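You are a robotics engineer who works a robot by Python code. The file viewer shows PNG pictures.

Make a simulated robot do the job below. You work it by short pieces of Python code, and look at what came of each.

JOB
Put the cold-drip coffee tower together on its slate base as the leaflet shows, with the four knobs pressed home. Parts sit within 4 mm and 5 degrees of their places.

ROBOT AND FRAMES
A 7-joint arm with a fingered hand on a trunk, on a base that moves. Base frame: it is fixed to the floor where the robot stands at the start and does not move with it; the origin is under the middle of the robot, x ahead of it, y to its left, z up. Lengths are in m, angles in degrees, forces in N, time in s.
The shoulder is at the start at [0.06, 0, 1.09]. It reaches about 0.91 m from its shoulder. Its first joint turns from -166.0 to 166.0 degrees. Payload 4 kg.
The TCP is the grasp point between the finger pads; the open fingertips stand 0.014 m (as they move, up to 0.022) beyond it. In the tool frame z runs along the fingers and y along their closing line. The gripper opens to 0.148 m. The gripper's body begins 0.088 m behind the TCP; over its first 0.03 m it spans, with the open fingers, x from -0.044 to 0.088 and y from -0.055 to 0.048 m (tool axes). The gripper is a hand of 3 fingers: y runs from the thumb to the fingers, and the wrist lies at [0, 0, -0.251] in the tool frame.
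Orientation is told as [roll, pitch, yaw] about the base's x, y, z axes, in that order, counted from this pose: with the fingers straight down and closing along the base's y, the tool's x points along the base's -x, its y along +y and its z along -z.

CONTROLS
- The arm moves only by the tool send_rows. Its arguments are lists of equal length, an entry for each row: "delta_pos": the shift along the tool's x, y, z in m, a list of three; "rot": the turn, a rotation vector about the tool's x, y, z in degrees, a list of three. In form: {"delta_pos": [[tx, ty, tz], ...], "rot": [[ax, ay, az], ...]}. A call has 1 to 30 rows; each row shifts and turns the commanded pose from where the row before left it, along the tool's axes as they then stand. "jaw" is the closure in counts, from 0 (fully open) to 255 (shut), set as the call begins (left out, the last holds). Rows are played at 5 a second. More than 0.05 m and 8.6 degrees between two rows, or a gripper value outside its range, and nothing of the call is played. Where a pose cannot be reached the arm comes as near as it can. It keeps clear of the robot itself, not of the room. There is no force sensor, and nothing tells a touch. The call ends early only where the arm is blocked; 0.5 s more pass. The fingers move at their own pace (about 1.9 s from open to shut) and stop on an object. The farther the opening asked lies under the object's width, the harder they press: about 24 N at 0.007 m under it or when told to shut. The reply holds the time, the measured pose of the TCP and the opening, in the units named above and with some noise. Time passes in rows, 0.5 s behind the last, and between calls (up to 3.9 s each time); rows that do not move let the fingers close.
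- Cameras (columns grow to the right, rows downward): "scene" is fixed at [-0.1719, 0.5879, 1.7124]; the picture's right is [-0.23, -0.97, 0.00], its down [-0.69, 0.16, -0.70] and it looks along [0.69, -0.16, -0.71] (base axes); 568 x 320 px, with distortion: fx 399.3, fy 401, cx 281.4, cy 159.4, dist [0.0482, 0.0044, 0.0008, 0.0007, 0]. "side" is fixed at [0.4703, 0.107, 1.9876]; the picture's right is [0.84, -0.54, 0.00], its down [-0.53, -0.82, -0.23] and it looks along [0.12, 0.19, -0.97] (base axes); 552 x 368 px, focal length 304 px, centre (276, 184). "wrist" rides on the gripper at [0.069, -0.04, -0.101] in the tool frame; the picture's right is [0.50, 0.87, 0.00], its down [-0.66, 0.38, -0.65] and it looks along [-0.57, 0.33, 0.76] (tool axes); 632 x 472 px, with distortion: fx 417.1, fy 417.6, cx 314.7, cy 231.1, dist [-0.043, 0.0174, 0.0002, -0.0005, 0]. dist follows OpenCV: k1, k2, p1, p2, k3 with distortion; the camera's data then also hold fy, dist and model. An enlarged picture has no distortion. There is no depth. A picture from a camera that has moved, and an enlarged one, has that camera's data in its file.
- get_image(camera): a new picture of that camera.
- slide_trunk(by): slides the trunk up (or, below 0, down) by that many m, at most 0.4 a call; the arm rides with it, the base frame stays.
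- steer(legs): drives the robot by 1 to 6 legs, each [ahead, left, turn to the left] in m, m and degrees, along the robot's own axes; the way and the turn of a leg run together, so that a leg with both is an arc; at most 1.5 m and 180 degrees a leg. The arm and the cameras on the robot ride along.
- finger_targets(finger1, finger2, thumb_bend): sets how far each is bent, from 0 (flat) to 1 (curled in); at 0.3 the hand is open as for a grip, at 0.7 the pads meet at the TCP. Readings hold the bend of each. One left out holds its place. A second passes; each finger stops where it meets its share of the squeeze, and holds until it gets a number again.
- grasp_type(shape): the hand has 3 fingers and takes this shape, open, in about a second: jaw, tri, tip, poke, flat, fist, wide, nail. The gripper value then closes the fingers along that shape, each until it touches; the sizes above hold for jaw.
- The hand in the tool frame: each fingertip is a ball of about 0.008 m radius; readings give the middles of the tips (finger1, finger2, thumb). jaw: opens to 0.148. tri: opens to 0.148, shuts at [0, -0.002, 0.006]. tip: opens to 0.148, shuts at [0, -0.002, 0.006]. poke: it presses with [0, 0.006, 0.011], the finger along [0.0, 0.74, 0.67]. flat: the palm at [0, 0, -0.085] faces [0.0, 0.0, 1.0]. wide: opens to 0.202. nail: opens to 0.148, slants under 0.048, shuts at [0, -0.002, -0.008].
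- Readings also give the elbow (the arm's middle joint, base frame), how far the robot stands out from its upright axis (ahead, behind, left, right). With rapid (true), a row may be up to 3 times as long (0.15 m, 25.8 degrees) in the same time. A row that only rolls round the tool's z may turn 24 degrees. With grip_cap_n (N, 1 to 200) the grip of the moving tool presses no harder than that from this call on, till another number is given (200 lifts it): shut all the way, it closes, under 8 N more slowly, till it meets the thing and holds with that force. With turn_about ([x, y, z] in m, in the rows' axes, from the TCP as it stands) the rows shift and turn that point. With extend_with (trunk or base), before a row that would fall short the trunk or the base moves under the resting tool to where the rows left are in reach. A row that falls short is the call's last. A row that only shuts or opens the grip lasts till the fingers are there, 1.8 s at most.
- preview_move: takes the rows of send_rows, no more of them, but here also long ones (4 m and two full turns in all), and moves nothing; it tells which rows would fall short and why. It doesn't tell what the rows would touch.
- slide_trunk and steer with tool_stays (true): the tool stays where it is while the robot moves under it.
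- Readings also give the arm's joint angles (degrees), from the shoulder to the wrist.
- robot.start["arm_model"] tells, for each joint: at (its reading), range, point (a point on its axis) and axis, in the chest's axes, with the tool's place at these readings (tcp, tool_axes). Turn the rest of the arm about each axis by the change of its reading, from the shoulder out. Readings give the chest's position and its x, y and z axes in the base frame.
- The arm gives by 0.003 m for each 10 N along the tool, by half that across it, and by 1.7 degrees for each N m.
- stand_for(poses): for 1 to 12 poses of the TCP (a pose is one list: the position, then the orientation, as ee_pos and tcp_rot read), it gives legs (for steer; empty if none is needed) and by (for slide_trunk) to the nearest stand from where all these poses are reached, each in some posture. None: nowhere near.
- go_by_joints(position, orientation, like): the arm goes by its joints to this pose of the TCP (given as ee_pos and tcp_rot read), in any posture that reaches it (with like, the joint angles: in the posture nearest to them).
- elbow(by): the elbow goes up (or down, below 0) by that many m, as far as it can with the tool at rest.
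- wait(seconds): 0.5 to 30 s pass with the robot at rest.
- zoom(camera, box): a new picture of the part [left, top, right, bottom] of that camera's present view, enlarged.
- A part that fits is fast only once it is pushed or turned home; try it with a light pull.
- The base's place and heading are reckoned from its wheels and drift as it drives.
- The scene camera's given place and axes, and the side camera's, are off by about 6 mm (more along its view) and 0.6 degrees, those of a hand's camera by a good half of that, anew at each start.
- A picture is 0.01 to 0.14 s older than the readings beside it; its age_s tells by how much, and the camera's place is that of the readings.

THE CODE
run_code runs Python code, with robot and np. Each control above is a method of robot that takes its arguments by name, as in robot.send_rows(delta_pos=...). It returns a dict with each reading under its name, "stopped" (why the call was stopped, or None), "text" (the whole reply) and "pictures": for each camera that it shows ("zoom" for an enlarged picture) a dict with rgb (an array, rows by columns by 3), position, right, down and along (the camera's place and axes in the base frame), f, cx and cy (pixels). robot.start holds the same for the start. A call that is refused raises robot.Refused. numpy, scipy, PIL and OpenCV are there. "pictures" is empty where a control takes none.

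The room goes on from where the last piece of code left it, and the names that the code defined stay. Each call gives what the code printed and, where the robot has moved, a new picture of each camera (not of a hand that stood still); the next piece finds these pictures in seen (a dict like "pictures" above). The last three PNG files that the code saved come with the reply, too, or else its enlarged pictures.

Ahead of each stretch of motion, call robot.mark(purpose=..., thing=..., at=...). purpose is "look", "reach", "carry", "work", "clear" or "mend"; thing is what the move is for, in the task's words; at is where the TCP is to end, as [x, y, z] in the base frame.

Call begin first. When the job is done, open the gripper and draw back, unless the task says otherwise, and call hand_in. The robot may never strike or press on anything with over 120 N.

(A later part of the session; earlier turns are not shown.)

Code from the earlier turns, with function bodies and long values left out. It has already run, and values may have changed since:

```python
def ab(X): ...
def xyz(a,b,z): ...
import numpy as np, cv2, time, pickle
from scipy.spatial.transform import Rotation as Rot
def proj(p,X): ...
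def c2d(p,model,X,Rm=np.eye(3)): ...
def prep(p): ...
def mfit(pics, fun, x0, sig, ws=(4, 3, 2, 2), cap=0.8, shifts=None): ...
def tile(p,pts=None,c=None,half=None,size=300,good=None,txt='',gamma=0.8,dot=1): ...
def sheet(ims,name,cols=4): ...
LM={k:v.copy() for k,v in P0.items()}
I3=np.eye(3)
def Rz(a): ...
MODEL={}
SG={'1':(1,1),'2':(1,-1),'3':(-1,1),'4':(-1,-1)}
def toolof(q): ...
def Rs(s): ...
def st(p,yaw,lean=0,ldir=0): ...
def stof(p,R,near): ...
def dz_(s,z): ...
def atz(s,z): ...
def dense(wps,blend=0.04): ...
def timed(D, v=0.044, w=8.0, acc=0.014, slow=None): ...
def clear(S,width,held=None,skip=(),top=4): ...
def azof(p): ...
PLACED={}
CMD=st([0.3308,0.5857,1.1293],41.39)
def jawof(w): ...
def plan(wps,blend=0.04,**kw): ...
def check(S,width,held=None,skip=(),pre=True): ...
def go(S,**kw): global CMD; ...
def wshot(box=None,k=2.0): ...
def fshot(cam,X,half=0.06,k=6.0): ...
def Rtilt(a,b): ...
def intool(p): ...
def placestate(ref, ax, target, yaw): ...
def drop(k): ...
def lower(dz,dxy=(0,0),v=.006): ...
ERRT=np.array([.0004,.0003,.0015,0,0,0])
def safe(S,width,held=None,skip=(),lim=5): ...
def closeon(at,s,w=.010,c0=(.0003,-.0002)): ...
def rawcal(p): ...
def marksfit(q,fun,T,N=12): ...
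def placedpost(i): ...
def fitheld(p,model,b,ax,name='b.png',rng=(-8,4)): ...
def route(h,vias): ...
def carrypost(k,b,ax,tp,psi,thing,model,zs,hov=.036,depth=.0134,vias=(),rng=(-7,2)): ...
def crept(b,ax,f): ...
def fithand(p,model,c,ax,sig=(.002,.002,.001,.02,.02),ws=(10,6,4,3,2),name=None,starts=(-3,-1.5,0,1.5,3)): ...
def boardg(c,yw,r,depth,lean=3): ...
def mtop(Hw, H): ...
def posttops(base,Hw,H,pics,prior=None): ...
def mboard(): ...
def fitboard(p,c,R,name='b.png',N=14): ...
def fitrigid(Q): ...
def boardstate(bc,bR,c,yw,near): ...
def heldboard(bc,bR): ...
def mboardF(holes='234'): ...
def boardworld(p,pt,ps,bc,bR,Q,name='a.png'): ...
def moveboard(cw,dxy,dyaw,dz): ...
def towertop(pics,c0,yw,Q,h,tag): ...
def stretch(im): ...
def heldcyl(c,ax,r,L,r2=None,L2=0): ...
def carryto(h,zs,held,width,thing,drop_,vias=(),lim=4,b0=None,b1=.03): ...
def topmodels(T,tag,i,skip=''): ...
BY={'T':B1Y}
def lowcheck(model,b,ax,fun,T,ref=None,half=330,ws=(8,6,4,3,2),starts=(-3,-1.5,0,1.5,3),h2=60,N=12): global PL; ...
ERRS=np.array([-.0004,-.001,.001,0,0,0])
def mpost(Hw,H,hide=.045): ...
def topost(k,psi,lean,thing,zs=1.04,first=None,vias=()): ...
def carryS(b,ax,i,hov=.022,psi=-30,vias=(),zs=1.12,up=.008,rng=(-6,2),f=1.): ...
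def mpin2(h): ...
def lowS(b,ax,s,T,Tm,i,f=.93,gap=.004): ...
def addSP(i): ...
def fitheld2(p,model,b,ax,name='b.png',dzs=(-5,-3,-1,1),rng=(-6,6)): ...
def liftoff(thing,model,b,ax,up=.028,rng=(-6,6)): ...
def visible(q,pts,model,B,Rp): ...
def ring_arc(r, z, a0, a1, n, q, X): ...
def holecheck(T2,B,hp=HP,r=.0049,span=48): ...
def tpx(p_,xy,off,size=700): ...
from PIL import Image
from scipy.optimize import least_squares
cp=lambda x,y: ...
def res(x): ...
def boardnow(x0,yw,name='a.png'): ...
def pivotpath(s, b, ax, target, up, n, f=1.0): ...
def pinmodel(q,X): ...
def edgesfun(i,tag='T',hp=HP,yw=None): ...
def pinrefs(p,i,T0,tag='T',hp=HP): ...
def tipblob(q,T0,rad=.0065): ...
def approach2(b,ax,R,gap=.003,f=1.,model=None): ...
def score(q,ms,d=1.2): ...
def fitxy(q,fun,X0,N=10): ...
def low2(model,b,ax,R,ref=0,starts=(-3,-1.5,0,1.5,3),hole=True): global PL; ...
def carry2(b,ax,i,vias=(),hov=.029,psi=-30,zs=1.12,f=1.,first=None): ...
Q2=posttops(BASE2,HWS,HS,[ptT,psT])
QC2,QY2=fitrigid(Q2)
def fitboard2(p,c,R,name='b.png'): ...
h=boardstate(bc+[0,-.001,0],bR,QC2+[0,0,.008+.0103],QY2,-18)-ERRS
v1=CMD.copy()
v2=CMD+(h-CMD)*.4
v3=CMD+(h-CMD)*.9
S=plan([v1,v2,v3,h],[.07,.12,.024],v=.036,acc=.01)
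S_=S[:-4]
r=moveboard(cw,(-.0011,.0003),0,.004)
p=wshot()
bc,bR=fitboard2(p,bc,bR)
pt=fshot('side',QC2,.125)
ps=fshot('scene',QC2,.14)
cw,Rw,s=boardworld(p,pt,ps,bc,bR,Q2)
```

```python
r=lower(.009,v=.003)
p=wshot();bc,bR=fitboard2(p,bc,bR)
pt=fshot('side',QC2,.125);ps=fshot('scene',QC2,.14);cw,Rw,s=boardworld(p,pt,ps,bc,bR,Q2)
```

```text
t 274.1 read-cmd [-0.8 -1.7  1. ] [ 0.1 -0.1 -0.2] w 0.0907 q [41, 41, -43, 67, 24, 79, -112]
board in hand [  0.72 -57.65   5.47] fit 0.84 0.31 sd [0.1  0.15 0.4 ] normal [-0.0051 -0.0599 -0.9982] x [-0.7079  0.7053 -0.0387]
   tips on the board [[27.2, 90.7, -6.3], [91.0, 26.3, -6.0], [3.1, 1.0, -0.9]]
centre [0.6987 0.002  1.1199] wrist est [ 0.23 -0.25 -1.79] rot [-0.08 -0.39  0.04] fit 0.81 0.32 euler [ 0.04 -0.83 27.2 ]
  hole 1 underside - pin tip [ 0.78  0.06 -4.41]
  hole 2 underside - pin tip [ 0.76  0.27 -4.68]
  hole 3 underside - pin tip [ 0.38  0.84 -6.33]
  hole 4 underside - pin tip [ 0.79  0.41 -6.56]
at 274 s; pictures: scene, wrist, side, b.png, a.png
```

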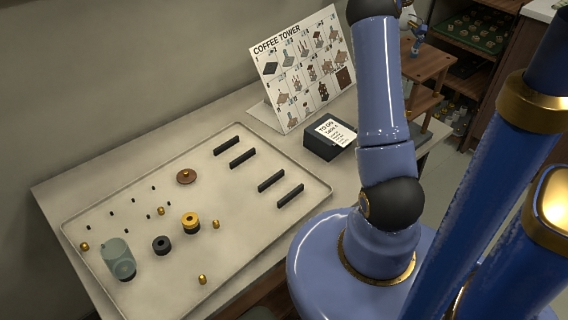

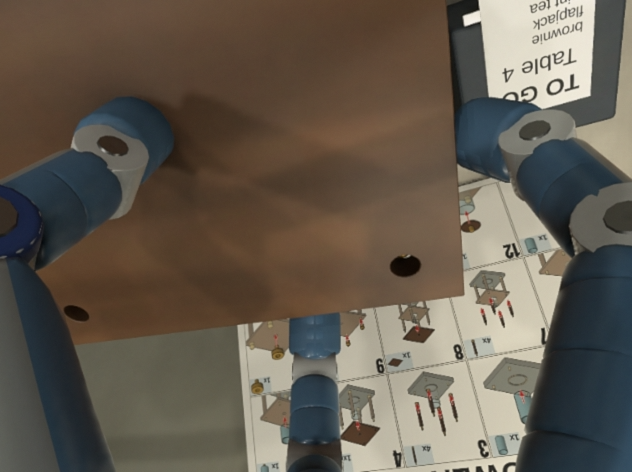

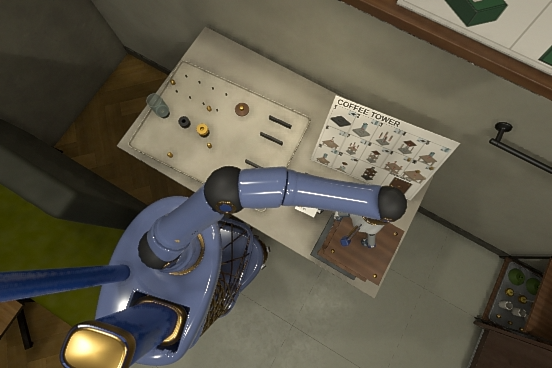

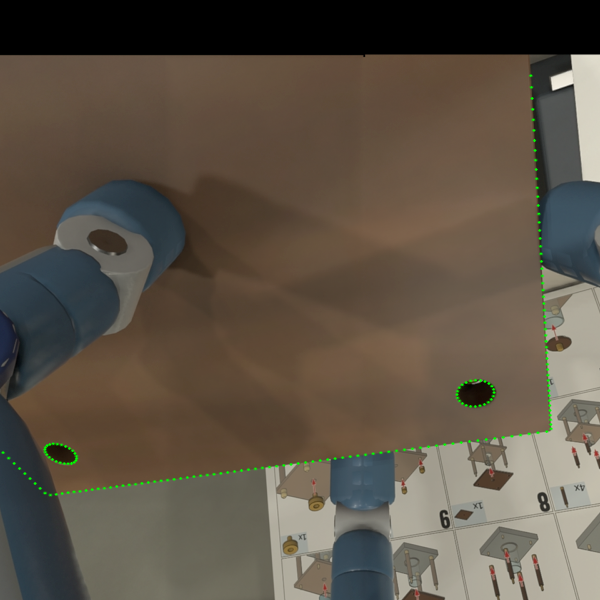

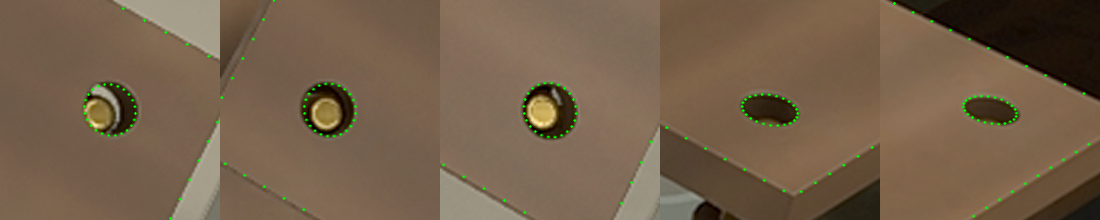

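```python
r=lower(.0147,(-.0005,-.0003),v=.004)
p=wshot();bc,bR=fitboard2(p,bc,bR)
pt=fshot('side',QC2,.125);ps=fshot('scene',QC2,.14);cw,Rw,s=boardworld(p,pt,ps,bc,bR,Q2)
```

```text
t 275.4 read-cmd [-0.6 -2.4  2.2] [ 0.1 -0.1 -0.2] w 0.0906 q [41, 41, -43, 69, 24, 77, -112]
board in hand [  0.86 -57.66   5.93] fit 0.82 0.25 sd [0.09 0.15 0.39] normal [-0.0057 -0.0624 -0.998 ] x [-0.7088  0.7043 -0.0399]
   tips on the board [[27.2, 90.7, -6.0], [91.1, 26.4, -5.7], [3.2, 1.0, -0.4]]
centre [0.6985 0.0007 1.1061] wrist est [ 1.44 -2.01 -0.59] rot [-0.07 -0.14  0.13] fit 0.76 0.31 euler [ 0.16 -0.63 27.17]
  hole 1 underside - pin tip [  0.53  -1.29 -18.33]
  hole 2 underside - pin tip [  0.44  -1.12 -18.9 ]
  hole 3 underside - pin tip [  0.09  -0.45 -19.8 ]
  hole 4 underside - pin tip [  0.43  -0.92 -20.32]
at 275 s; pictures: scene, wrist, side, b.png, a.png
```

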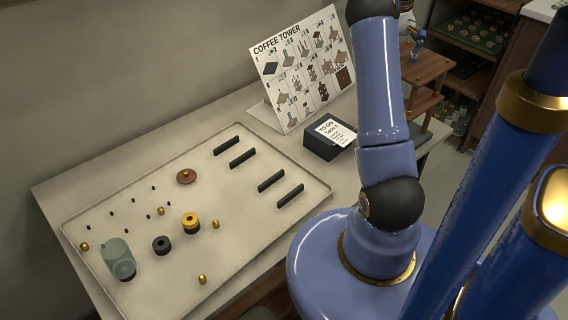

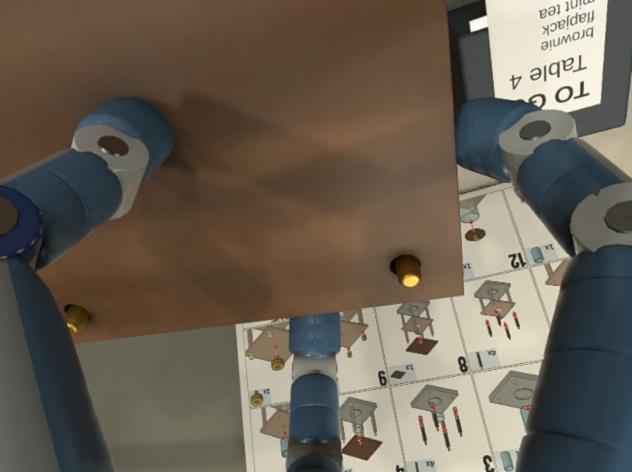

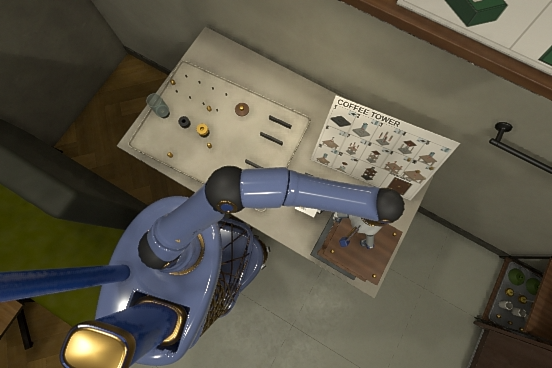

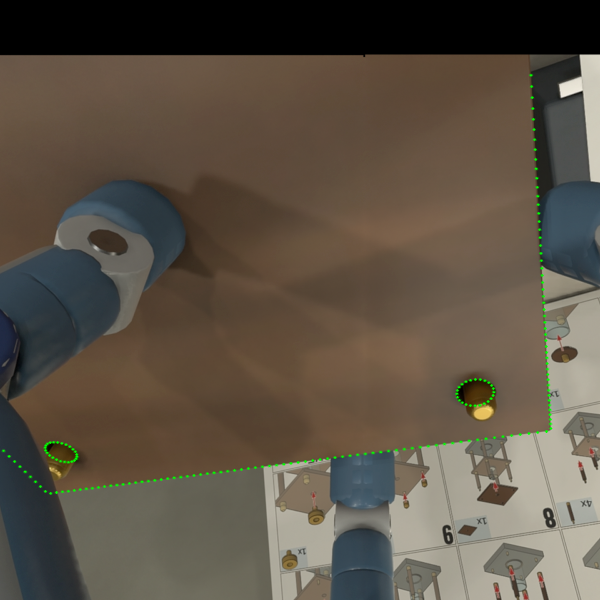

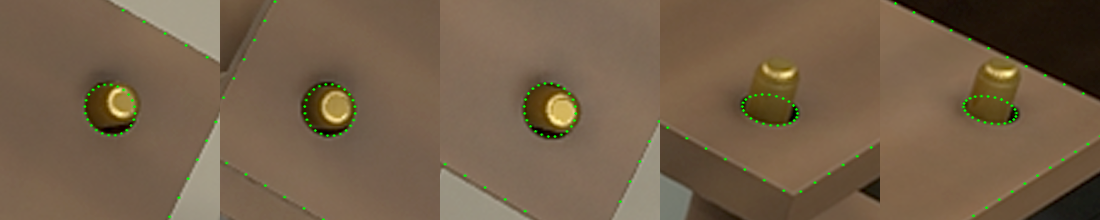

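```python
top=dz_(CMD,.04);robot.mark(purpose='clear',thing='second board',at=top[:3].tolist())
a=dz_(CMD,-.0005);S=np.r_[[CMD],[a,a,a],timed(dense([a,top]),acc=.006)[1:]]
r=go(S,jaw=jawof(.100));print(r['fingertips'])
pt=fshot('side',QC2,.125);ps=fshot('scene',QC2,.14)
m=mboardF();x,sd,fr,rms=mfit([pt,ps],lambda x:[(m,x[:3],Rot.from_rotvec(x[3:]).as_matrix()@Rz(QY2))],[*(cw-[0,0,.0005]),0,0,0],[.002,.002,.001,.003,.003,.01],(4,3,2,1.5));print(x[:3],np.degrees(x[3:]),fr,rms)
sheet([tile(p_,c2d(p_,m,x[:3],Rz(QY2+x[5]))[0],size=500,gamma=.7) for p_ in(pt,ps)],'a.png')
```

```text
t 278.2 read-cmd [-2.2 -3.1  0.8] [-0. -0. -0.] w 0.1006 q [42, 40, -43, 64, 23, 83, -111]
[[0.0503, 0.0288, 0.006], [-0.0499, 0.0286, 0.0059], [0.0, -0.0595, 0.0057]]
[0.6983 0.0004 1.1049] [-0.1474 -0.214  -0.0466] 0.7663043478260869 0.34271161235412473
at 278 s; pictures: scene, wrist, side, a.png
```

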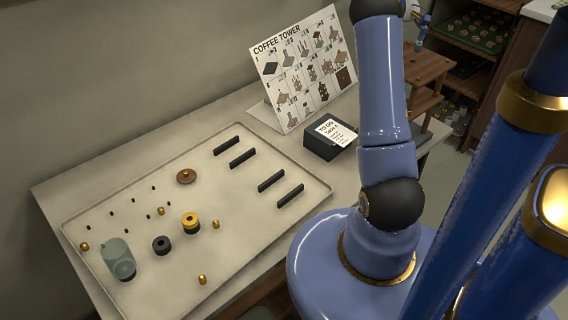

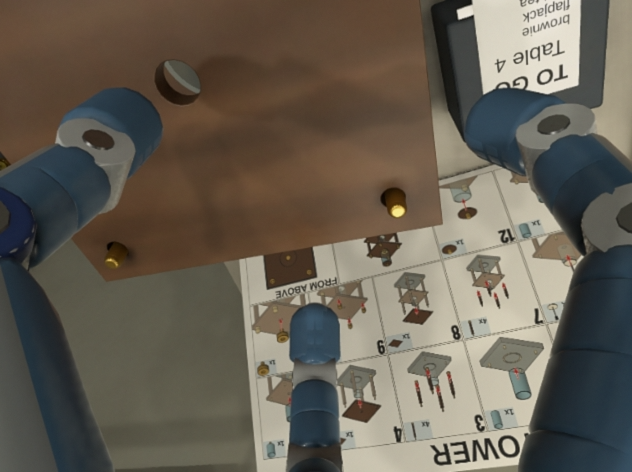

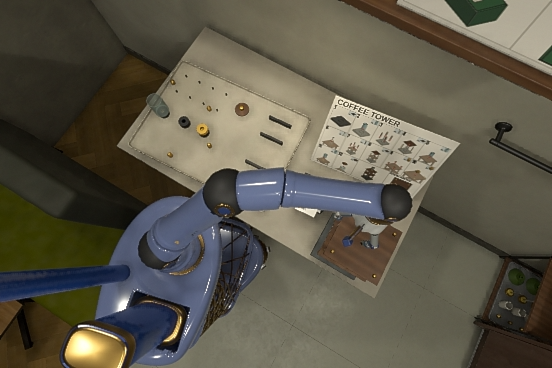

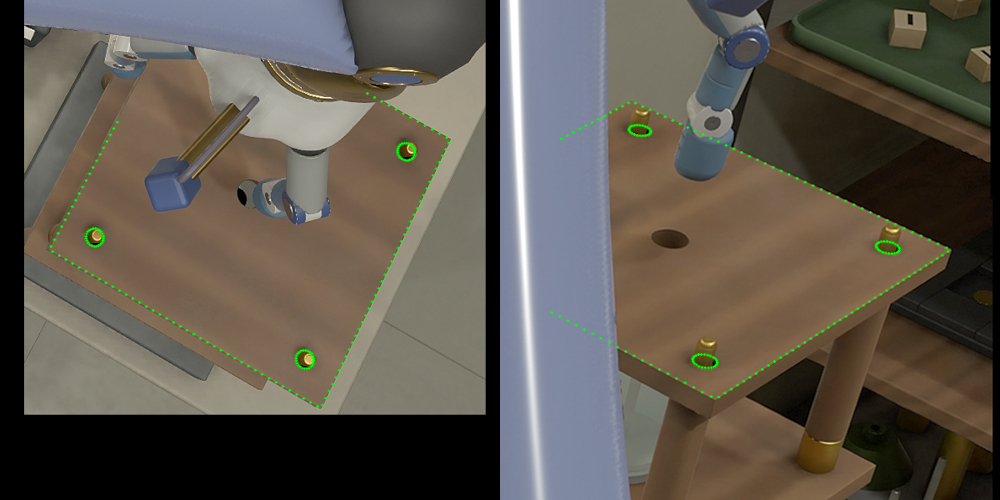

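```python
XB2=x[:3].copy();YB2=QY2+x[5]
z=robot.zoom(camera='wrist',box=[235,230,555,472]);im=Image.fromarray(z['pictures']['zoom']['rgb']).rotate(180);im=im.resize((1264,944),Image.LANCZOS);im.save('a.png')
ims=[]
for k in('k1','k2','k3','k4'):
    for cam in('scene','side'):
        p_=fshot(cam,LM[k],.05);ims.append(tile(p_,c2d(p_,MODEL[k],LM[k],I3)[0][::3],c=proj(p_,LM[k]-[0,0,.01]),half=p_['f']/np.linalg.norm(p_['position']-LM[k])*.025,size=300,gamma=.7))
sheet(ims[::2]+ims[1::2],'b.png',4)
print(MODEL['k1'],[LM[k] for k in('k1','k2','k3','k4')])
```

```text
[('ring', 0.004, 0, 'all', 16), ('side', 0.0088, -0.0222, -0.0053, 8), ('ring', 0.0088, -0.0222, 'front', 16), ('ring', 0.0088, -0.0053, 'all', 24)] [array([0.4752, 0.6136, 0.846 ]), array([0.3231, 0.6638, 0.846 ]), array([0.555 , 0.7556, 0.846 ]), array([0.486 , 0.9452, 0.846 ])]
at 278 s; pictures: a.png, b.png
```

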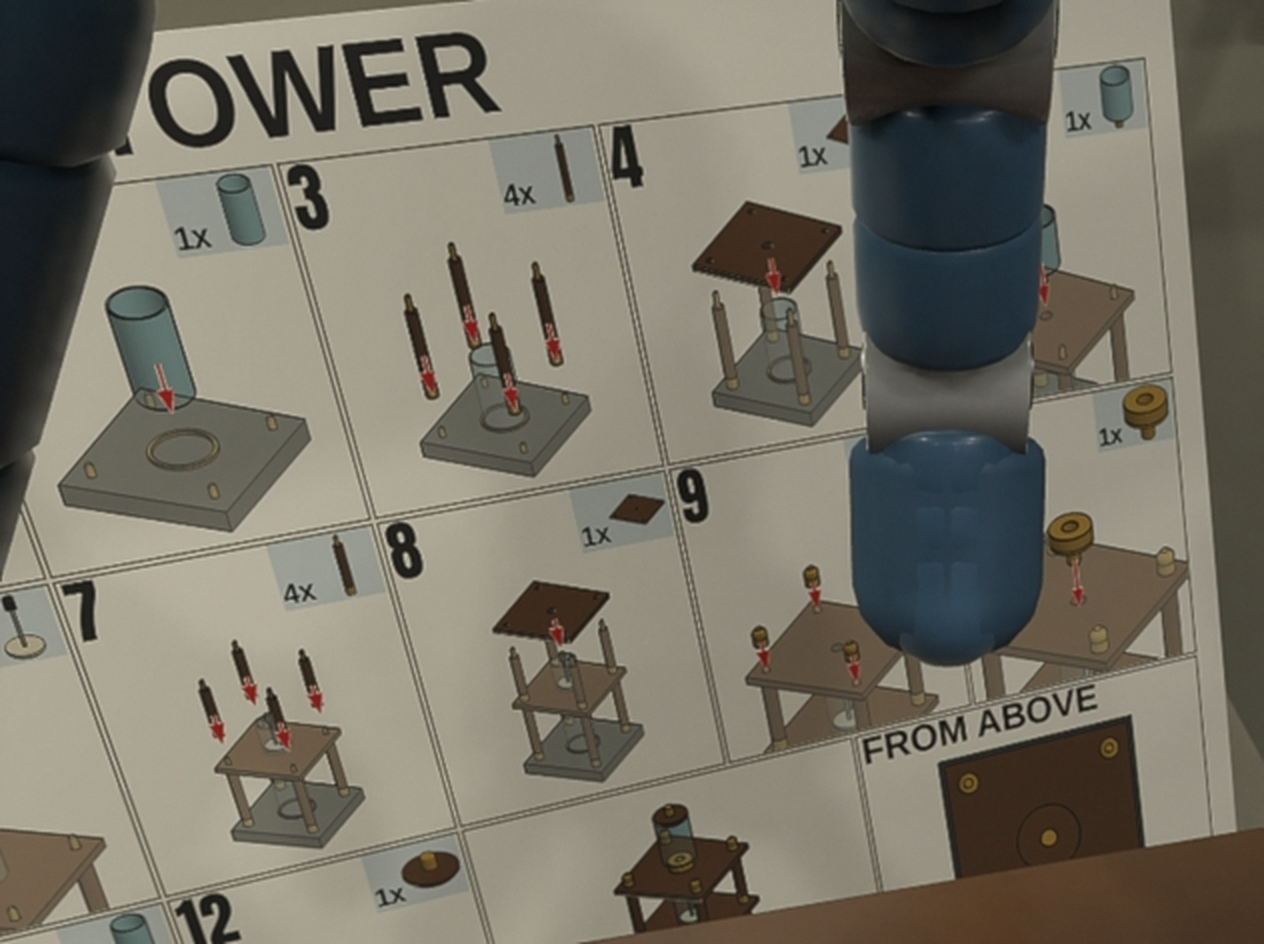

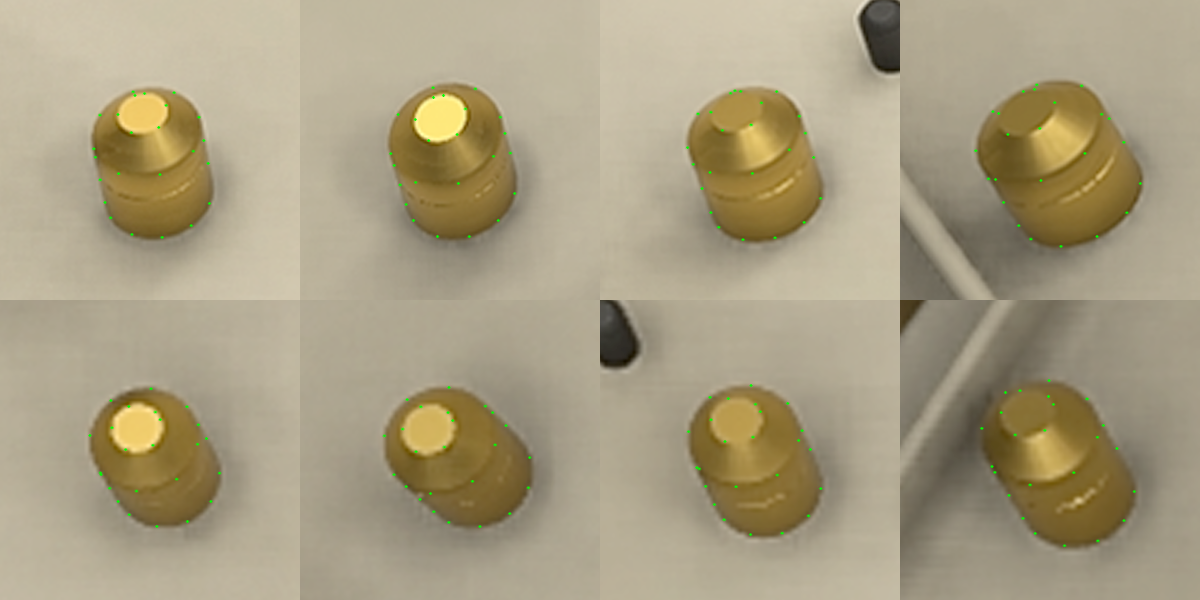

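```python
zt=LM['L4b'][2]
PLACED['board2']=[('b',XB2-[0,0,.00515],Rz(YB2),np.array([.0846,.0846,.00515]))]
for i in '1234': PLACED['SP'+i]=[('c',Q2[i].copy(),.009,.99,1.0945),('c',Q2[i].copy(),.004,.99,1.1156)]
PLACED['pegs']=[('c',LM[a+i+'b'].copy(),.0045,zt,zt+.014) for a in 'LS' for i in '1234']
HK=.0222;RK=.0088
MK=[('ring',RK,0,'front',20),('ring',RK,HK-.0053,'all',32),('ring',.004,HK,'all',20),('side',RK,.001,HK-.006,6)]
def knobg(k,psi,lean,hz=.0128,dl=0):
    P=LM[k]-[0,0,HK-hz];ld=azof(P)+dl;s=st(P,azof(P)+psi,lean,ld);s[:3]-=Rs(s)@[0,0,.006];return s
for k in('k1','k2','k3','k4'):
    for psi in(-60,-30,0):
        g=knobg(k,psi,11.5 if k=='k4' else 0);print(k,psi,end=' ');check(np.array([dz_(g,.1),g]),.042,skip=('tray',k))
```

```text
k1 -60 rows 1 reach 0.414..0.417 psi -60..-60 clear [(23.6, 'valve', 1, 28), (23.6, 'hv', 1, 28), (81.0, 'h1', 1, 6), (96.7, 'k2', 1, 4)]
k1 -30 rows 1 reach 0.414..0.417 psi -30..-30 clear [(0.8, 'valve', 1, 22), (4.1, 'hv', 1, 24), (92.4, 'h1', 1, 22), (93.0, 'k2', 1, 4)]
k1 0 rows 1 reach 0.414..0.417 psi 0..0 clear [(-11.9, 'valve', 1, 23), (-5.7, 'hv', 1, 25), (72.2, 'h1', 1, 20), (99.5, 'k3', 1, 19)]
k2 -60 rows 1 reach 0.389..0.392 psi -60..-60 clear [(68.5, 'h1', 1, 19), (94.5, 'valve', 1, 19), (98.7, 'hv', 1, 20), (100.2, 'g2', 0, 19)]
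k2 -30 rows 1 reach 0.389..0.392 psi -30..-30 clear [(82.0, 'h1', 1, 21), (92.8, 'g2', 0, 19), (100.6, 'k1', 1, 34), (104.1, 'valve', 1, 34)]
k2 0 rows 1 reach 0.389..0.392 psi 0..0 clear [(82.0, 'valve', 1, 34), (87.0, 'hv', 1, 34), (91.9, 'k1', 1, 34), (94.9, 'h1', 1, 37)]
k3 -60 rows 1 reach 0.575..0.577 psi -60..-60 clear [(8.5, 'pegs', 1, 14), (38.0, 'valve', 1, 35), (42.0, 'hv', 1, 38), (52.7, 'h1', 1, 7)]
k3 -30 rows 1 reach 0.575..0.577 psi -30..-30 clear [(-0.5, 'pegs', 1, 44), (39.7, 'h1', 1, 6), (53.4, 'valve', 1, 7), (54.8, 'hv', 1, 9)]
k3 0 rows 1 reach 0.575..0.577 psi 0..0 clear [(-10.3, 'pegs', 1, 44), (29.7, 'valve', 1, 5), (35.4, 'hv', 1, 7), (45.4, 'h1', 1, 7)]
k4 -60 rows 1 reach 0.657..0.659 psi -60..-60 clear [(-12.9, 'g2', 1, 61), (-2.2, 'pegs', 1, 41), (66.8, 'h2', 1, 61), (106.9, 'h1', 1, 34)]
k4 -30 rows 1 reach 0.657..0.659 psi -30..-30 clear [(7.2, 'g2', 1, 61), (16.4, 'pegs', 1, 42), (70.2, 'h2', 1, 61), (86.8, 'h1', 1, 61)]
k4 0 rows 1 reach 0.657..0.659 psi 0..0 clear [(15.6, 'pegs', 1, 12), (40.4, 'g2', 0, 4), (53.0, 'h2', 1, 4), (93.8, 'h1', 1, 61)]
at 278 s; pictures: none, as the robot has not moved
```

```python
for k in('k1','k3','k4'):
    for psi in range(-130,51,10):
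        g=knobg(k,psi,11.5 if k=='k4' else 0);c=clear(np.array([dz_(g,.1),dz_(g,.05),dz_(g,.02),g]),.036,None,('tray',k),2);print(k,psi,[(a,b) for a,b,_,_ in c])
for i in '1234':print(i,Q2[i],azof(Q2[i]))
print([azof(LM[k]) for k in('k1','k2','k3','k4')])
```

```text
k1 -130 [(-9.0, 'valve'), (-2.4, 'hv')]
k1 -120 [(-9.6, 'valve'), (-3.4, 'hv')]
k1 -110 [(-9.0, 'valve'), (-2.1, 'hv')]
k1 -100 [(-4.4, 'valve'), (1.1, 'hv')]
k1 -90 [(2.8, 'valve'), (6.2, 'hv')]
k1 -80 [(10.5, 'valve'), (12.3, 'hv')]
k1 -70 [(18.2, 'valve'), (18.5, 'hv')]
k1 -60 [(23.6, 'valve'), (23.6, 'hv')]
k1 -50 [(16.9, 'valve'), (17.4, 'hv')]
k1 -40 [(9.1, 'valve'), (11.2, 'hv')]
k1 -30 [(1.4, 'valve'), (5.2, 'hv')]
k1 -20 [(-5.5, 'valve'), (0.4, 'hv')]
k1 -10 [(-9.0, 'valve'), (-2.4, 'hv')]
k1 0 [(-9.6, 'valve'), (-3.4, 'hv')]
k1 10 [(-9.0, 'valve'), (-2.1, 'hv')]
k1 20 [(-4.4, 'valve'), (1.1, 'hv')]
k1 30 [(2.8, 'valve'), (6.2, 'hv')]
k1 40 [(10.5, 'valve'), (12.3, 'hv')]
k1 50 [(18.2, 'valve'), (18.5, 'hv')]
k3 -130 [(-8.1, 'pegs'), (37.6, 'valve')]
k3 -120 [(-8.4, 'pegs'), (30.8, 'valve')]
k3 -110 [(-5.4, 'pegs'), (25.8, 'valve')]
k3 -100 [(-6.7, 'pegs'), (23.2, 'valve')]
k3 -90 [(-5.1, 'pegs'), (23.4, 'valve')]
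k3 -80 [(-1.1, 'pegs'), (26.4, 'valve')]
k3 -70 [(3.7, 'pegs'), (31.7, 'valve')]
k3 -60 [(8.4, 'pegs'), (38.7, 'valve')]
k3 -50 [(9.2, 'pegs'), (46.7, 'valve')]
k3 -40 [(4.5, 'pegs'), (43.8, 'h1')]
k3 -30 [(-0.2, 'pegs'), (41.3, 'h1')]
k3 -20 [(-4.7, 'pegs'), (41.0, 'h1')]
k3 -10 [(-8.1, 'pegs'), (37.6, 'valve')]
k3 0 [(-8.4, 'pegs'), (30.8, 'valve')]
k3 10 [(-5.4, 'pegs'), (25.8, 'valve')]
k3 20 [(-6.7, 'pegs'), (23.2, 'valve')]
k3 30 [(-5.1, 'pegs'), (23.4, 'valve')]
k3 40 [(-1.1, 'pegs'), (26.4, 'valve')]
k3 50 [(3.7, 'pegs'), (31.7, 'valve')]
k4 -130 [(20.7, 'pegs'), (42.6, 'g2')]
k4 -120 [(15.3, 'pegs'), (41.1, 'g2')]
k4 -110 [(9.5, 'pegs'), (41.1, 'g2')]
k4 -100 [(3.6, 'pegs'), (37.4, 'g2')]
k4 -90 [(-1.7, 'pegs'), (22.2, 'g2')]
k4 -80 [(-5.3, 'pegs'), (7.7, 'g2')]
k4 -70 [(-4.9, 'pegs'), (-4.8, 'g2')]
k4 -60 [(-12.9, 'g2'), (-1.0, 'pegs')]
k4 -50 [(-13.1, 'g2'), (4.5, 'pegs')]
k4 -40 [(-5.3, 'g2'), (10.4, 'pegs')]
k4 -30 [(7.2, 'g2'), (16.1, 'pegs')]
k4 -20 [(21.4, 'pegs'), (21.7, 'g2')]
k4 -10 [(20.7, 'pegs'), (36.9, 'g2')]
k4 0 [(15.3, 'pegs'), (41.1, 'g2')]
k4 10 [(9.5, 'pegs'), (41.1, 'g2')]
k4 20 [(3.6, 'pegs'), (42.6, 'g2')]
k4 30 [(-1.7, 'pegs'), (41.1, 'g2')]
k4 40 [(-5.3, 'pegs'), (41.1, 'g2')]
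k4 50 [(-4.9, 'pegs'), (42.6, 'g2')]
1 [0.7265 0.0905 1.1155] -21.53807349420719
2 [ 0.7866 -0.0266  1.1157] -29.20626811986751
3 [0.61   0.0297 1.1155] -33.72245182949294
4 [ 0.6697 -0.0868  1.1157] -39.93940344220033
[np.float64(51.497522001263654), np.float64(74.33483480334287), np.float64(54.085674085363706), np.float64(67.76146828261027)]
at 278 s; pictures: none, as the robot has not moved
```

```python
WK=.036
def toknob(k,psi,lean,vias,first=None,hov=.09):
    g=knobg(k,psi,lean)-ERRT;h=dz_(g,hov)
    wp=([] if first is None else [first])+route(h,vias)+[h,g];bl=([] if first is None else [first[2]-CMD[2]-.001])+[.1]*len(vias)+[.06]
    S=plan(wp,bl,slow=lambda D:np.where(np.linalg.norm(D[:,:3]-g[:3],axis=1)<.035,.014,1))
    safe(S,WK,skip=('tray',));robot.mark(purpose='reach',thing='knob',at=g[:3].tolist());go(S,jaw=jawof(WK))
    return lookknob(k)
def lookknob(k):
    p=wshot();q=rawcal(p);s=stof(*toolof(q),CMD[3])
    b0=Rs(s).T@(LM[k]-[0,0,HK]-s[:3]);ax0=Rs(s).T@[0,0,1]
    b,ax=fitknob(p,b0,ax0,sa=.002,name='a.png',R=3)
    at=b+ax*((.005-b[2])/ax[2]);print('at tips',at*1e3,'map',(b0+ax0*((.005-b0[2])/ax0[2]))*1e3,'bottom',b0[2]*1e3,b[2]*1e3);return b,ax,at,s
def fitknob(p,b,ax,sa=.03,name='b.png',R=2,model=None,sz=.0015,half=170):
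    model=model or MK;q=intool(p);prep(p);q['_g']=p['_g'];ax=ax/np.linalg.norm(ax)
    e1=np.cross([0,1,0],ax);e1/=np.linalg.norm(e1);B=np.array([e1,np.cross(ax,e1),ax]).T;best=None
    f=lambda x:[(model,x[:3],B@Rtilt(*x[3:]))]
    for i in np.linspace(-R,R,5):
        for j in np.linspace(-R,R,5):
            x,sd,fr,rms=mfit([q],f,[*(b+[i*1e-3,j*1e-3,0]),0,0],(.002,.002,sz,sa,sa),(6,4,3,2));sc=score(q,f(x))
            if best is None or sc>best[0]:best=(sc,x,sd,fr,rms)
    sc,x,sd,fr,rms=best;Rn=f(x)[0][2];print('in hand',(x[:3]*1e3).round(2),'axis',Rn[:,2].round(4),'fit',round(fr,2),round(rms,2),'sd',(sd[:3]*1e3).round(2))
    if name: sheet([tile(q,c2d(q,*f(x)[0])[0],c=proj(q,x[:3]+Rn[:,2]*.011),half=half,size=560,gamma=.65)],name)
    return x[:3],Rn[:,2]
b,ax,at,s=toknob('k1',-60,0,[xyz(.68,-.05,1.14)])
```

```text
rows 21 reach 0.598 clear [(7.3, 'k1'), (14.7, 'SP1'), (23.7, 'valve')]
t 282.7 read-cmd [-1.7 -0.3  1. ] [-0.4 -0.  -0.1] w 0.0356 q [-24, 44, -17, 114, 28, 25, -54]
in hand [-0.67  0.81 19.23] axis [-0.0005 -0.0021 -1.    ] fit 0.51 0.48 sd [0.42 0.27 0.57]
at tips [-0.6744  0.776   5.    ] map [-0.5269 -0.7782  5.    ] bottom 19.387966962114053 19.233900582544692
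at 283 s; pictures: scene, wrist, side, a.png
```

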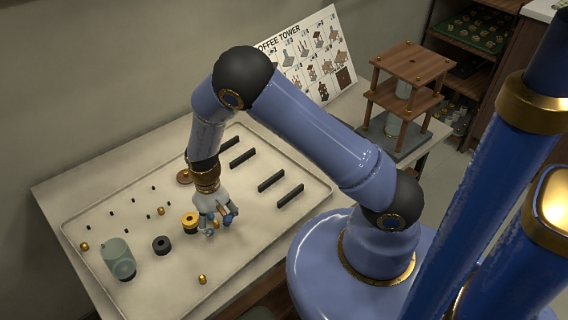

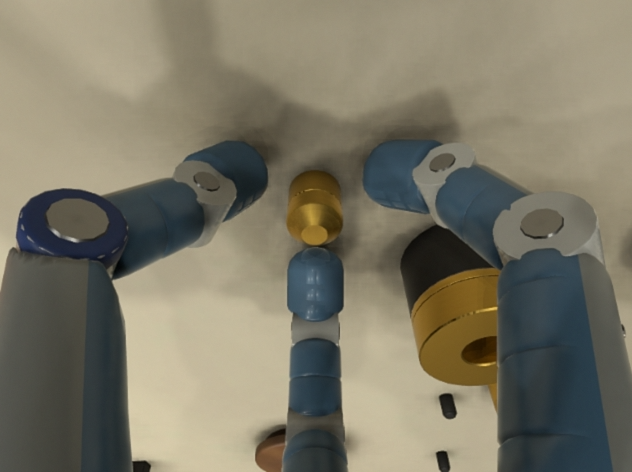

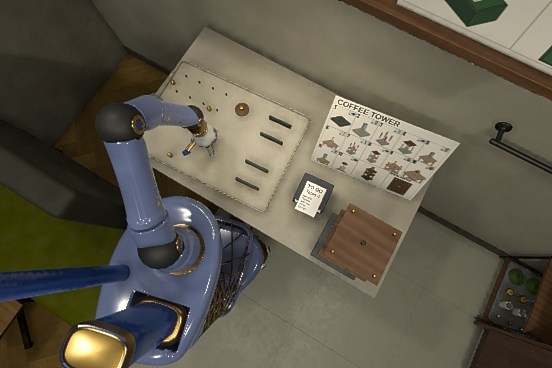

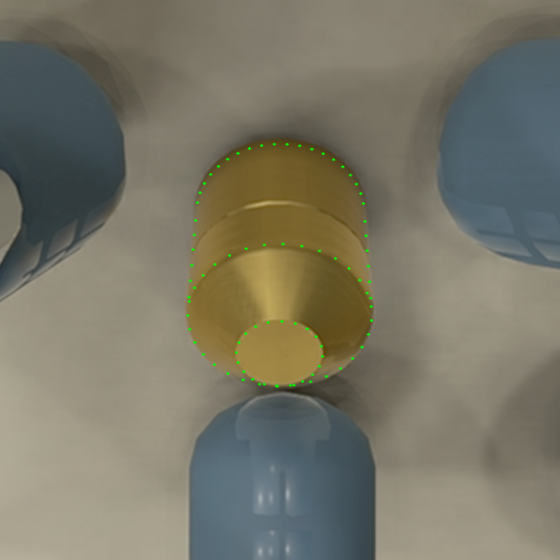

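```python
p=wshot();qi=intool(p);prep(p);qi['_g']=p['_g']
def mk(r,h1,h2,H,rt): return [('ring',r-.0002,0.0002,'front',24),('ring',r,h1,'front',20),('ring',r,h2,'all',40),('ring',rt,H,'all',24),('side',r,.001,h2-.001,10)]
e1=np.cross([0,1,0],ax);e1/=np.linalg.norm(e1);Bk=np.array([e1,np.cross(ax,e1),ax]).T
x,sd,fr,rms=mfit([qi],lambda x:[(mk(*x[3:]),x[:3],Bk)],[*b,.0087,.0105,.0172,HK,.004],[.001,.001,.0003,.0003,.001,.001,.0003,.0003],(4,3,2,1.5));print((x*1e3).round(2),(sd*1e3).round(2),fr,rms)
sheet([tile(qi,c2d(qi,mk(*x[3:]),x[:3],Bk)[0],c=proj(qi,x[:3]+ax*.011),half=100,size=700,gamma=.65)],'b.png');KP=x[3:].copy();bk=x[:3].copy()
ptT=fshot('side',XB2,.125);psT=fshot('scene',XB2,.14);prep(ptT);prep(psT)
cU,yU=towertop([ptT,psT],XB2,YB2,Q2,.0107,'U');BY['U']=yU
print(cU,np.degrees(yU))
for i in '1234':
    X,r_=tipblob(ptT,LM['U'+i]);print(i,LM['U'+i],'blob',((X-LM['U'+i])*1e3).round(2),round(r_*1e3,2),'hole-pin',((cU+Rz(yU)@(np.r_[SG[i],0]*.0657)-LM['U'+i])*1e3).round(2))
```

```text
[-0.6   0.72 19.23  8.84 10.8  17.11 22.18  4.06] [0.26 0.15 0.29 0.05 0.29 0.27 0.23 0.06] 0.6953125 0.34123110175900756
board [0.6983 0.0006 1.105 ] [-0.1839 -0.2779  0.0212] 0.87 0.36
1 [-0.71  0.28 -0.08] 0.74; 2 [-0.43  0.33 -0.05] 0.74; 3 [-0.47  0.54 -0.04] 0.79; 4 [ 0.27 -0.4  -0.01] 0.71; [0.6983 0.0006 1.105 ] 27.257146628201124
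1 [0.7258 0.0908 1.1154] blob [0.7  0.09 0.  ] 2.99 hole-pin [  0.88  -1.67 -10.44]
2 [ 0.7861 -0.0263  1.1157] blob [ 0.67 -0.05  0.  ] 3.18 hole-pin [  0.69  -1.45 -10.67]
3 [0.6095 0.0302 1.1155] blob [ 0.49 -0.11  0.  ] 3.1 hole-pin [  0.29  -1.27 -10.5 ]
4 [ 0.6699 -0.0872  1.1156] blob [-0.33  0.48  0.  ] 3.09 hole-pin [  0.07  -0.71 -10.67]
at 283 s; pictures: b.png, a.png
```

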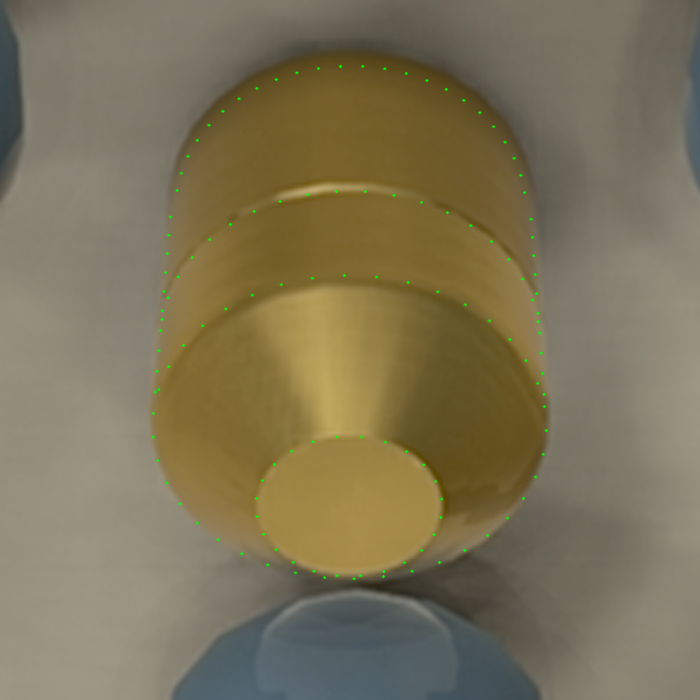

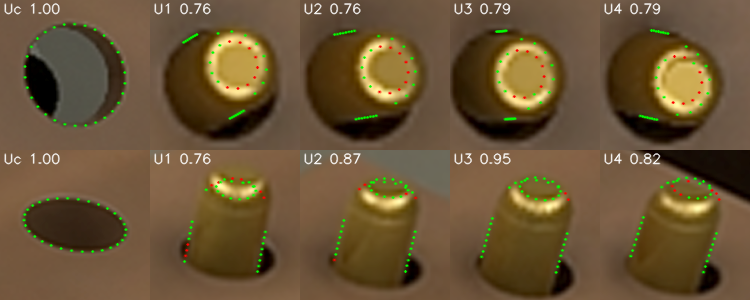

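```python
c0=proj(qi,bk+ax*.011);tp_=lambda x,y:c0+(np.array([x,y])-350)/3.5
for y in range(30,80,5):
    u,v=tp_(350,y);print(y,p['rgb'][int(round(v)),int(u)-3:int(u)+4].mean(0).round(0),end=' | ')
def resk(x):
    B=x[:3];r,h1,h2,H,rt=x[3:];v=qi['position']-B;u=v-ax*(v@ax);u/=np.linalg.norm(u);t=np.cross(ax,u)
    P=lambda X:proj(qi,X)
    o=[P(B+u*r)-tp_(350,51),P(B+u*r+ax*h1)-tp_(350,189),P(B+u*r+ax*h2)-tp_(350,283),P(B+u*rt+ax*H)-tp_(350,436),P(B-u*rt+ax*H)-tp_(350,576)]
    m=(P(B+ax*h2+t*r)+P(B+ax*h2-t*r))/2
    o+=[[np.linalg.norm(P(B+ax*h2+t*r)-P(B+ax*h2-t*r))-394/3.5,(m[1]-tp_(350,412)[1])*.3,np.linalg.norm(P(B+ax*H+t*rt)-P(B+ax*H-t*rt))-186/3.5,(B[2]-.0193)*1e4]]
    return np.concatenate(o)
o=least_squares(resk,[*bk,*KP],x_scale=.001);print((o.x*1e3).round(2),o.fun.round(2))
```

```text
30 [58. 53. 43.] | 35 [51. 47. 37.] | 40 [44. 41. 32.] | 45 [40. 35. 23.] | 50 [41. 32. 15.] | 55 [45. 32. 10.] | 60 [52. 38.  9.] | 65 [56. 40. 10.] | 70 [63. 46. 13.] | 75 [65. 48. 13.] | [-0.14  0.44 19.3   8.76 11.38 18.18 22.84  4.03] [ 0.46  0.    0.23  0.    0.07 -0.66 -0.2  -0.03 -0.44  0.02 -0.28  2.29 -0.02  0.  ]
at 283 s; pictures: none, as the robot has not moved
```

```python
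HK=.0226
MK=[('ring',.0088,0,'front',26),('ring',.0088,.0112,'front',16),('ring',.0086,.0176,'all',32),('ring',.00405,HK,'all',26),('side',.0088,.001,.016,10)]
b,ax=fitknob(p,np.array([-.0003,.0005,.0193]),ax,sa=.002,name='a.png',R=1,sz=.0005,half=100)
at=b+ax*((.005-b[2])/ax[2])
closeon(at,s,w=.010)
robot.mark(purpose='carry',thing='knob',at=dz_(CMD,.02)[:3].tolist())
r=go(plan([dz_(CMD,.02)],v=.012,acc=.005));print(r['fingertips'])
p=wshot();b,ax=fitknob(p,np.r_[.0003,-.0002,b[2]-.0015],ax,half=120)
```

```text
in hand [ 0.05  0.35 18.83] axis [-0.0008 -0.0019 -1.    ] fit 0.87 0.44 sd [0.17 0.1  0.26]
t 284.2 read-cmd [ 0.4 -0.4  0.2] [-0.4  0.   0. ] w 0.017 q [-24, 44, -17, 114, 28, 25, -54]
[[0.0124, 0.0064, 0.0044], [-0.0119, 0.0067, 0.0035], [-0.0002, -0.0134, 0.0033]]
t 285.3 read-cmd [ 0.6 -2.7  0. ] [-0.4  0.   0. ] w 0.0169 q [-26, 41, -19, 115, 28, 27, -54]
[[0.0124, 0.0064, 0.0044], [-0.0119, 0.0067, 0.0035], [-0.0002, -0.0134, 0.0033]]
in hand [ 1.    0.69 17.15] axis [-0.049   0.0122 -0.9987] fit 0.53 0.45 sd [0.28 0.19 0.43]
at 285 s; pictures: scene, wrist, side, a.png, b.png
```

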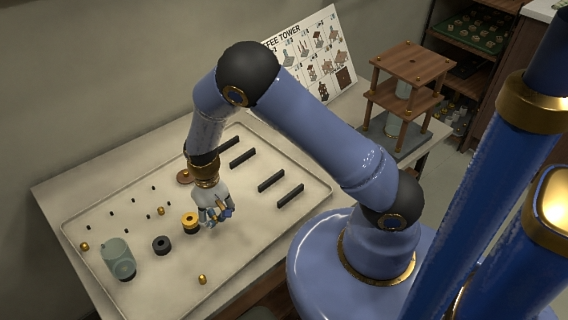

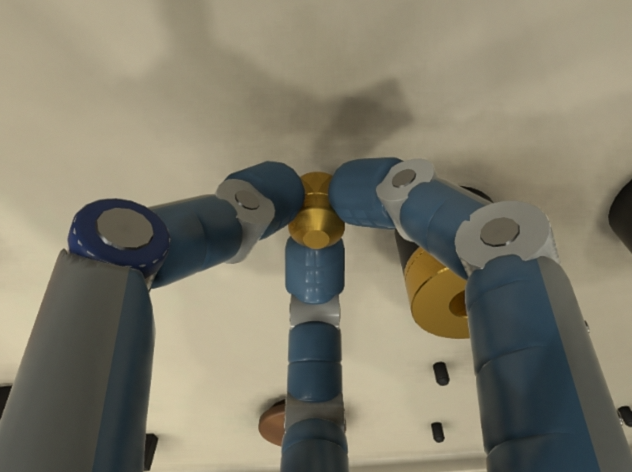

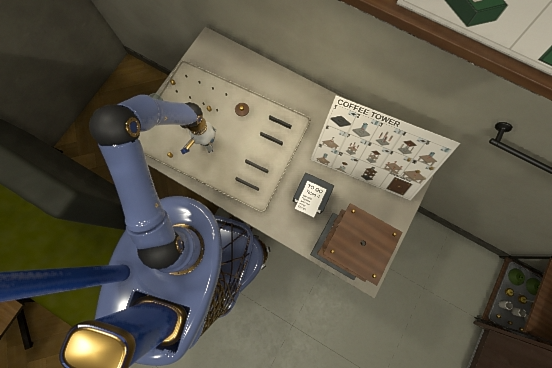

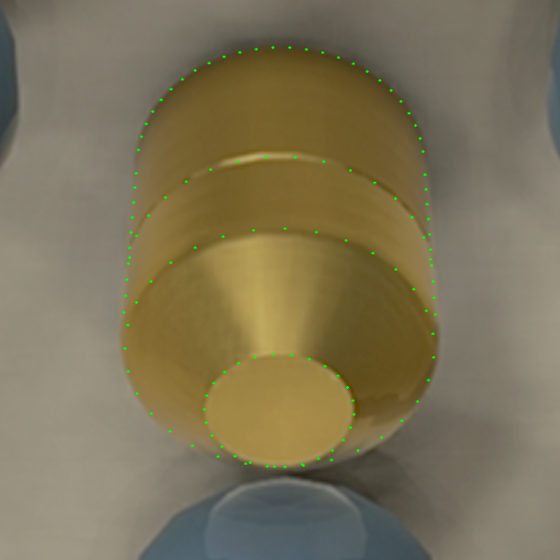

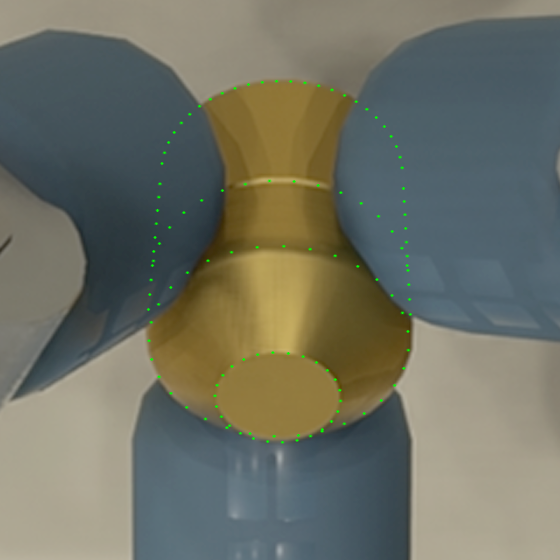

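```python
def arc(r,z,a0,a1,n,t0=-150):
    A=np.radians(t0+np.linspace(a0,a1,n+1));P=np.c_[r*np.cos(A),r*np.sin(A),np.full(n+1,z)]
    return [('line',tuple(P[j]),tuple(P[j+1]),1) for j in range(n)]
MKH=arc(.0088,0,-32,32,18)+arc(.0088,.0112,-20,20,8)+arc(.0086,.0176,-30,30,6)+arc(.0087,.0174,85,150,12)+arc(.0087,.0174,-150,-85,12)+[('ring',.00405,HK,'all',26)]
b,ax=fitknob(p,b,ax,model=MKH,R=.5,half=120);drop('k1')
HU=.0106;ZU=1.1156
def heldknob(b,ax): return np.array([[*(b+ax*t),.0088] for t in(.0088,.014)])
def carryK(b,ax,i,vias,hov=.016,psi=-30,f=1.,first=None):
    bp,ap=crept(b,ax,f);tp=LM['U'+i]+[.0005,0,0];h=placestate(bp,ap,tp+[0,0,hov],azof(tp)+psi)-ERRS
    wp=[first]+route(h,vias)+[h];S=plan(wp,[min(.12,first[2]-CMD[2]-.002)]+[.1]*len(vias))
    safe(S[1:],.017,heldknob(b,ax),lim=10)
    robot.mark(purpose='carry',thing='knob',at=dz_(h,-hov-HU)[:3].tolist());go(S)
    p=wshot();b,ax=fitknob(p,bp,ap,model=MKH,R=1,half=120);R=pinrefs(p,i,np.r_[tp[:2],ZU],'U',HU);s=R['s']
    print('bottom-pin',((s[:3]+Rs(s)@b-R['T'])*1e3).round(2),'axis',np.degrees(Rs(s)@ax)[:2].round(2));return b,ax,R
b,ax,R4=carryK(b,ax,'4',[xyz(.60,-.08,1.165),xyz(.565,-.31,1.162)],first=atz(CMD,1.0))
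```

```text
in hand [ 1.18  0.69 17.  ] axis [-0.0556  0.0118 -0.9984] fit 0.85 0.53 sd [0.24 0.2  0.4 ]
rows 22 reach 0.625 clear [(15.0, 'SP4'), (25.0, 'valve'), (25.7, 'board2')]
t 290.5 read-cmd [-1.2 -1.1  2.4] [ 0.  -0.   0.2] w 0.0166 q [59, 50, -54, 51, 38, 90, -76]
in hand [ 1.12  1.07 16.9 ] axis [-0.0612  0.0314 -0.9976] fit 0.74 0.36 sd [0.23 0.19 0.36]
pin [ 0.6684 -0.0936  1.1156] r 3.05 hole-pin [1.9  1.16 0.  ] 0.21 edges-pin [2.56 0.31 0.  ] 0.33 0.24
bottom-pin [ 2.66  7.22 17.75] axis [ 1.26 -0.03]
at 291 s; pictures: scene, wrist, side, b.png, c.png
```

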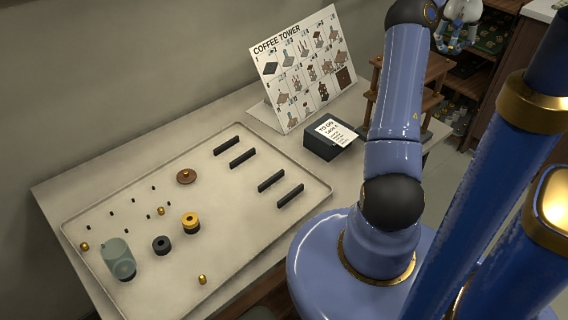

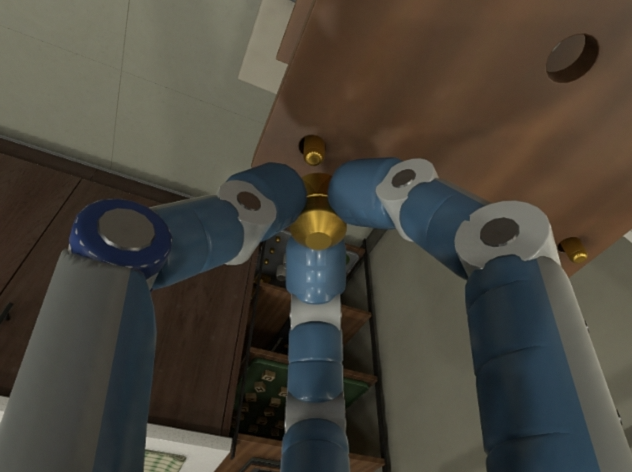

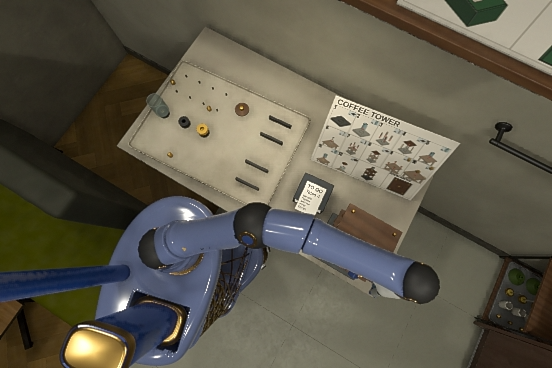

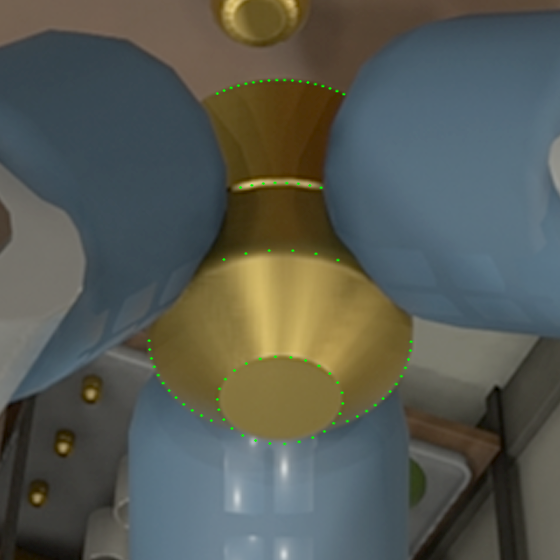

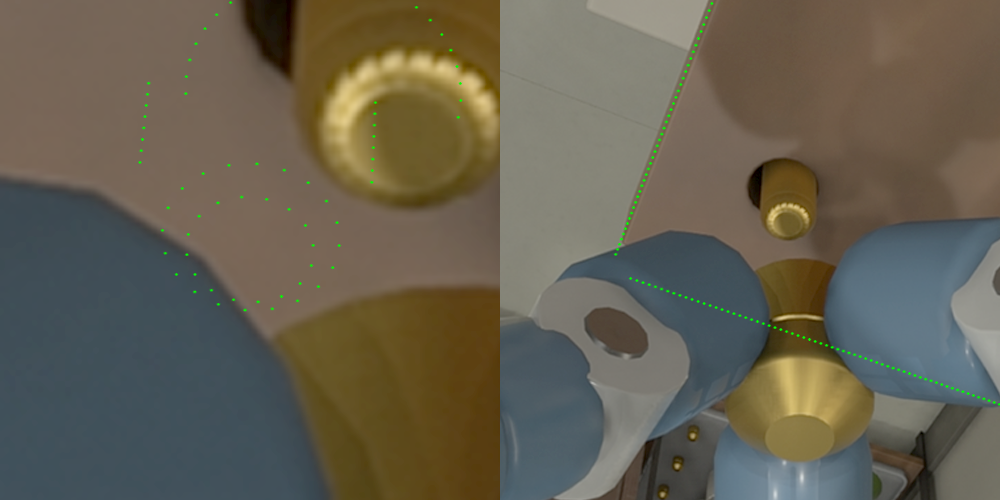

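```python
def pinU(q,X,hp): return [('ring',.0022,0,'all',18),('side',.004,-hp+.001,-.004,10)]+ring_arc(.0031,-.0008,110,250,14,q,X)
def pinrefsU(p,i,T0,hp=HU):
    q=rawcal(p);fp=lambda X:[(pinU(q,T0,hp),X,I3)];T,fr0,rms0=fitxy(q,fp,T0,14);T,fr0,rms0=fitxy(q,fp,T,3)
    fh=lambda X:[(ring_arc(.0049,-hp,-95,95,24,q,T),X,I3)];H,fr,rms=fitxy(q,fh,T,7)
    print('pin',T,round(fr0,2),round(rms0,2),'hole-pin',((H-T)*1e3).round(2),round(fr,2))
    sheet([tile(q,np.r_[c2d(q,*fp(T)[0])[0],c2d(q,*fh(H)[0])[0]],c=proj(q,T-[0,0,.005]),half=60,size=560,gamma=.6)],'c.png')
    return dict(T=T,H=H-T,hp=hp,s=stof(*toolof(q),CMD[3]))
p=wshot();R4=pinrefsU(p,'4',np.r_[LM['U4'][:2],ZU]);s=R4['s'];print('bottom-pin',((s[:3]+Rs(s)@b-R4['T'])*1e3).round(2))
```

```text
pin [ 0.6686 -0.0868  1.1156] 0.73 0.23 hole-pin [-0.24 -0.98  0.  ] 0.83
bottom-pin [ 2.49  0.4  17.75]
at 291 s; pictures: c.png
```

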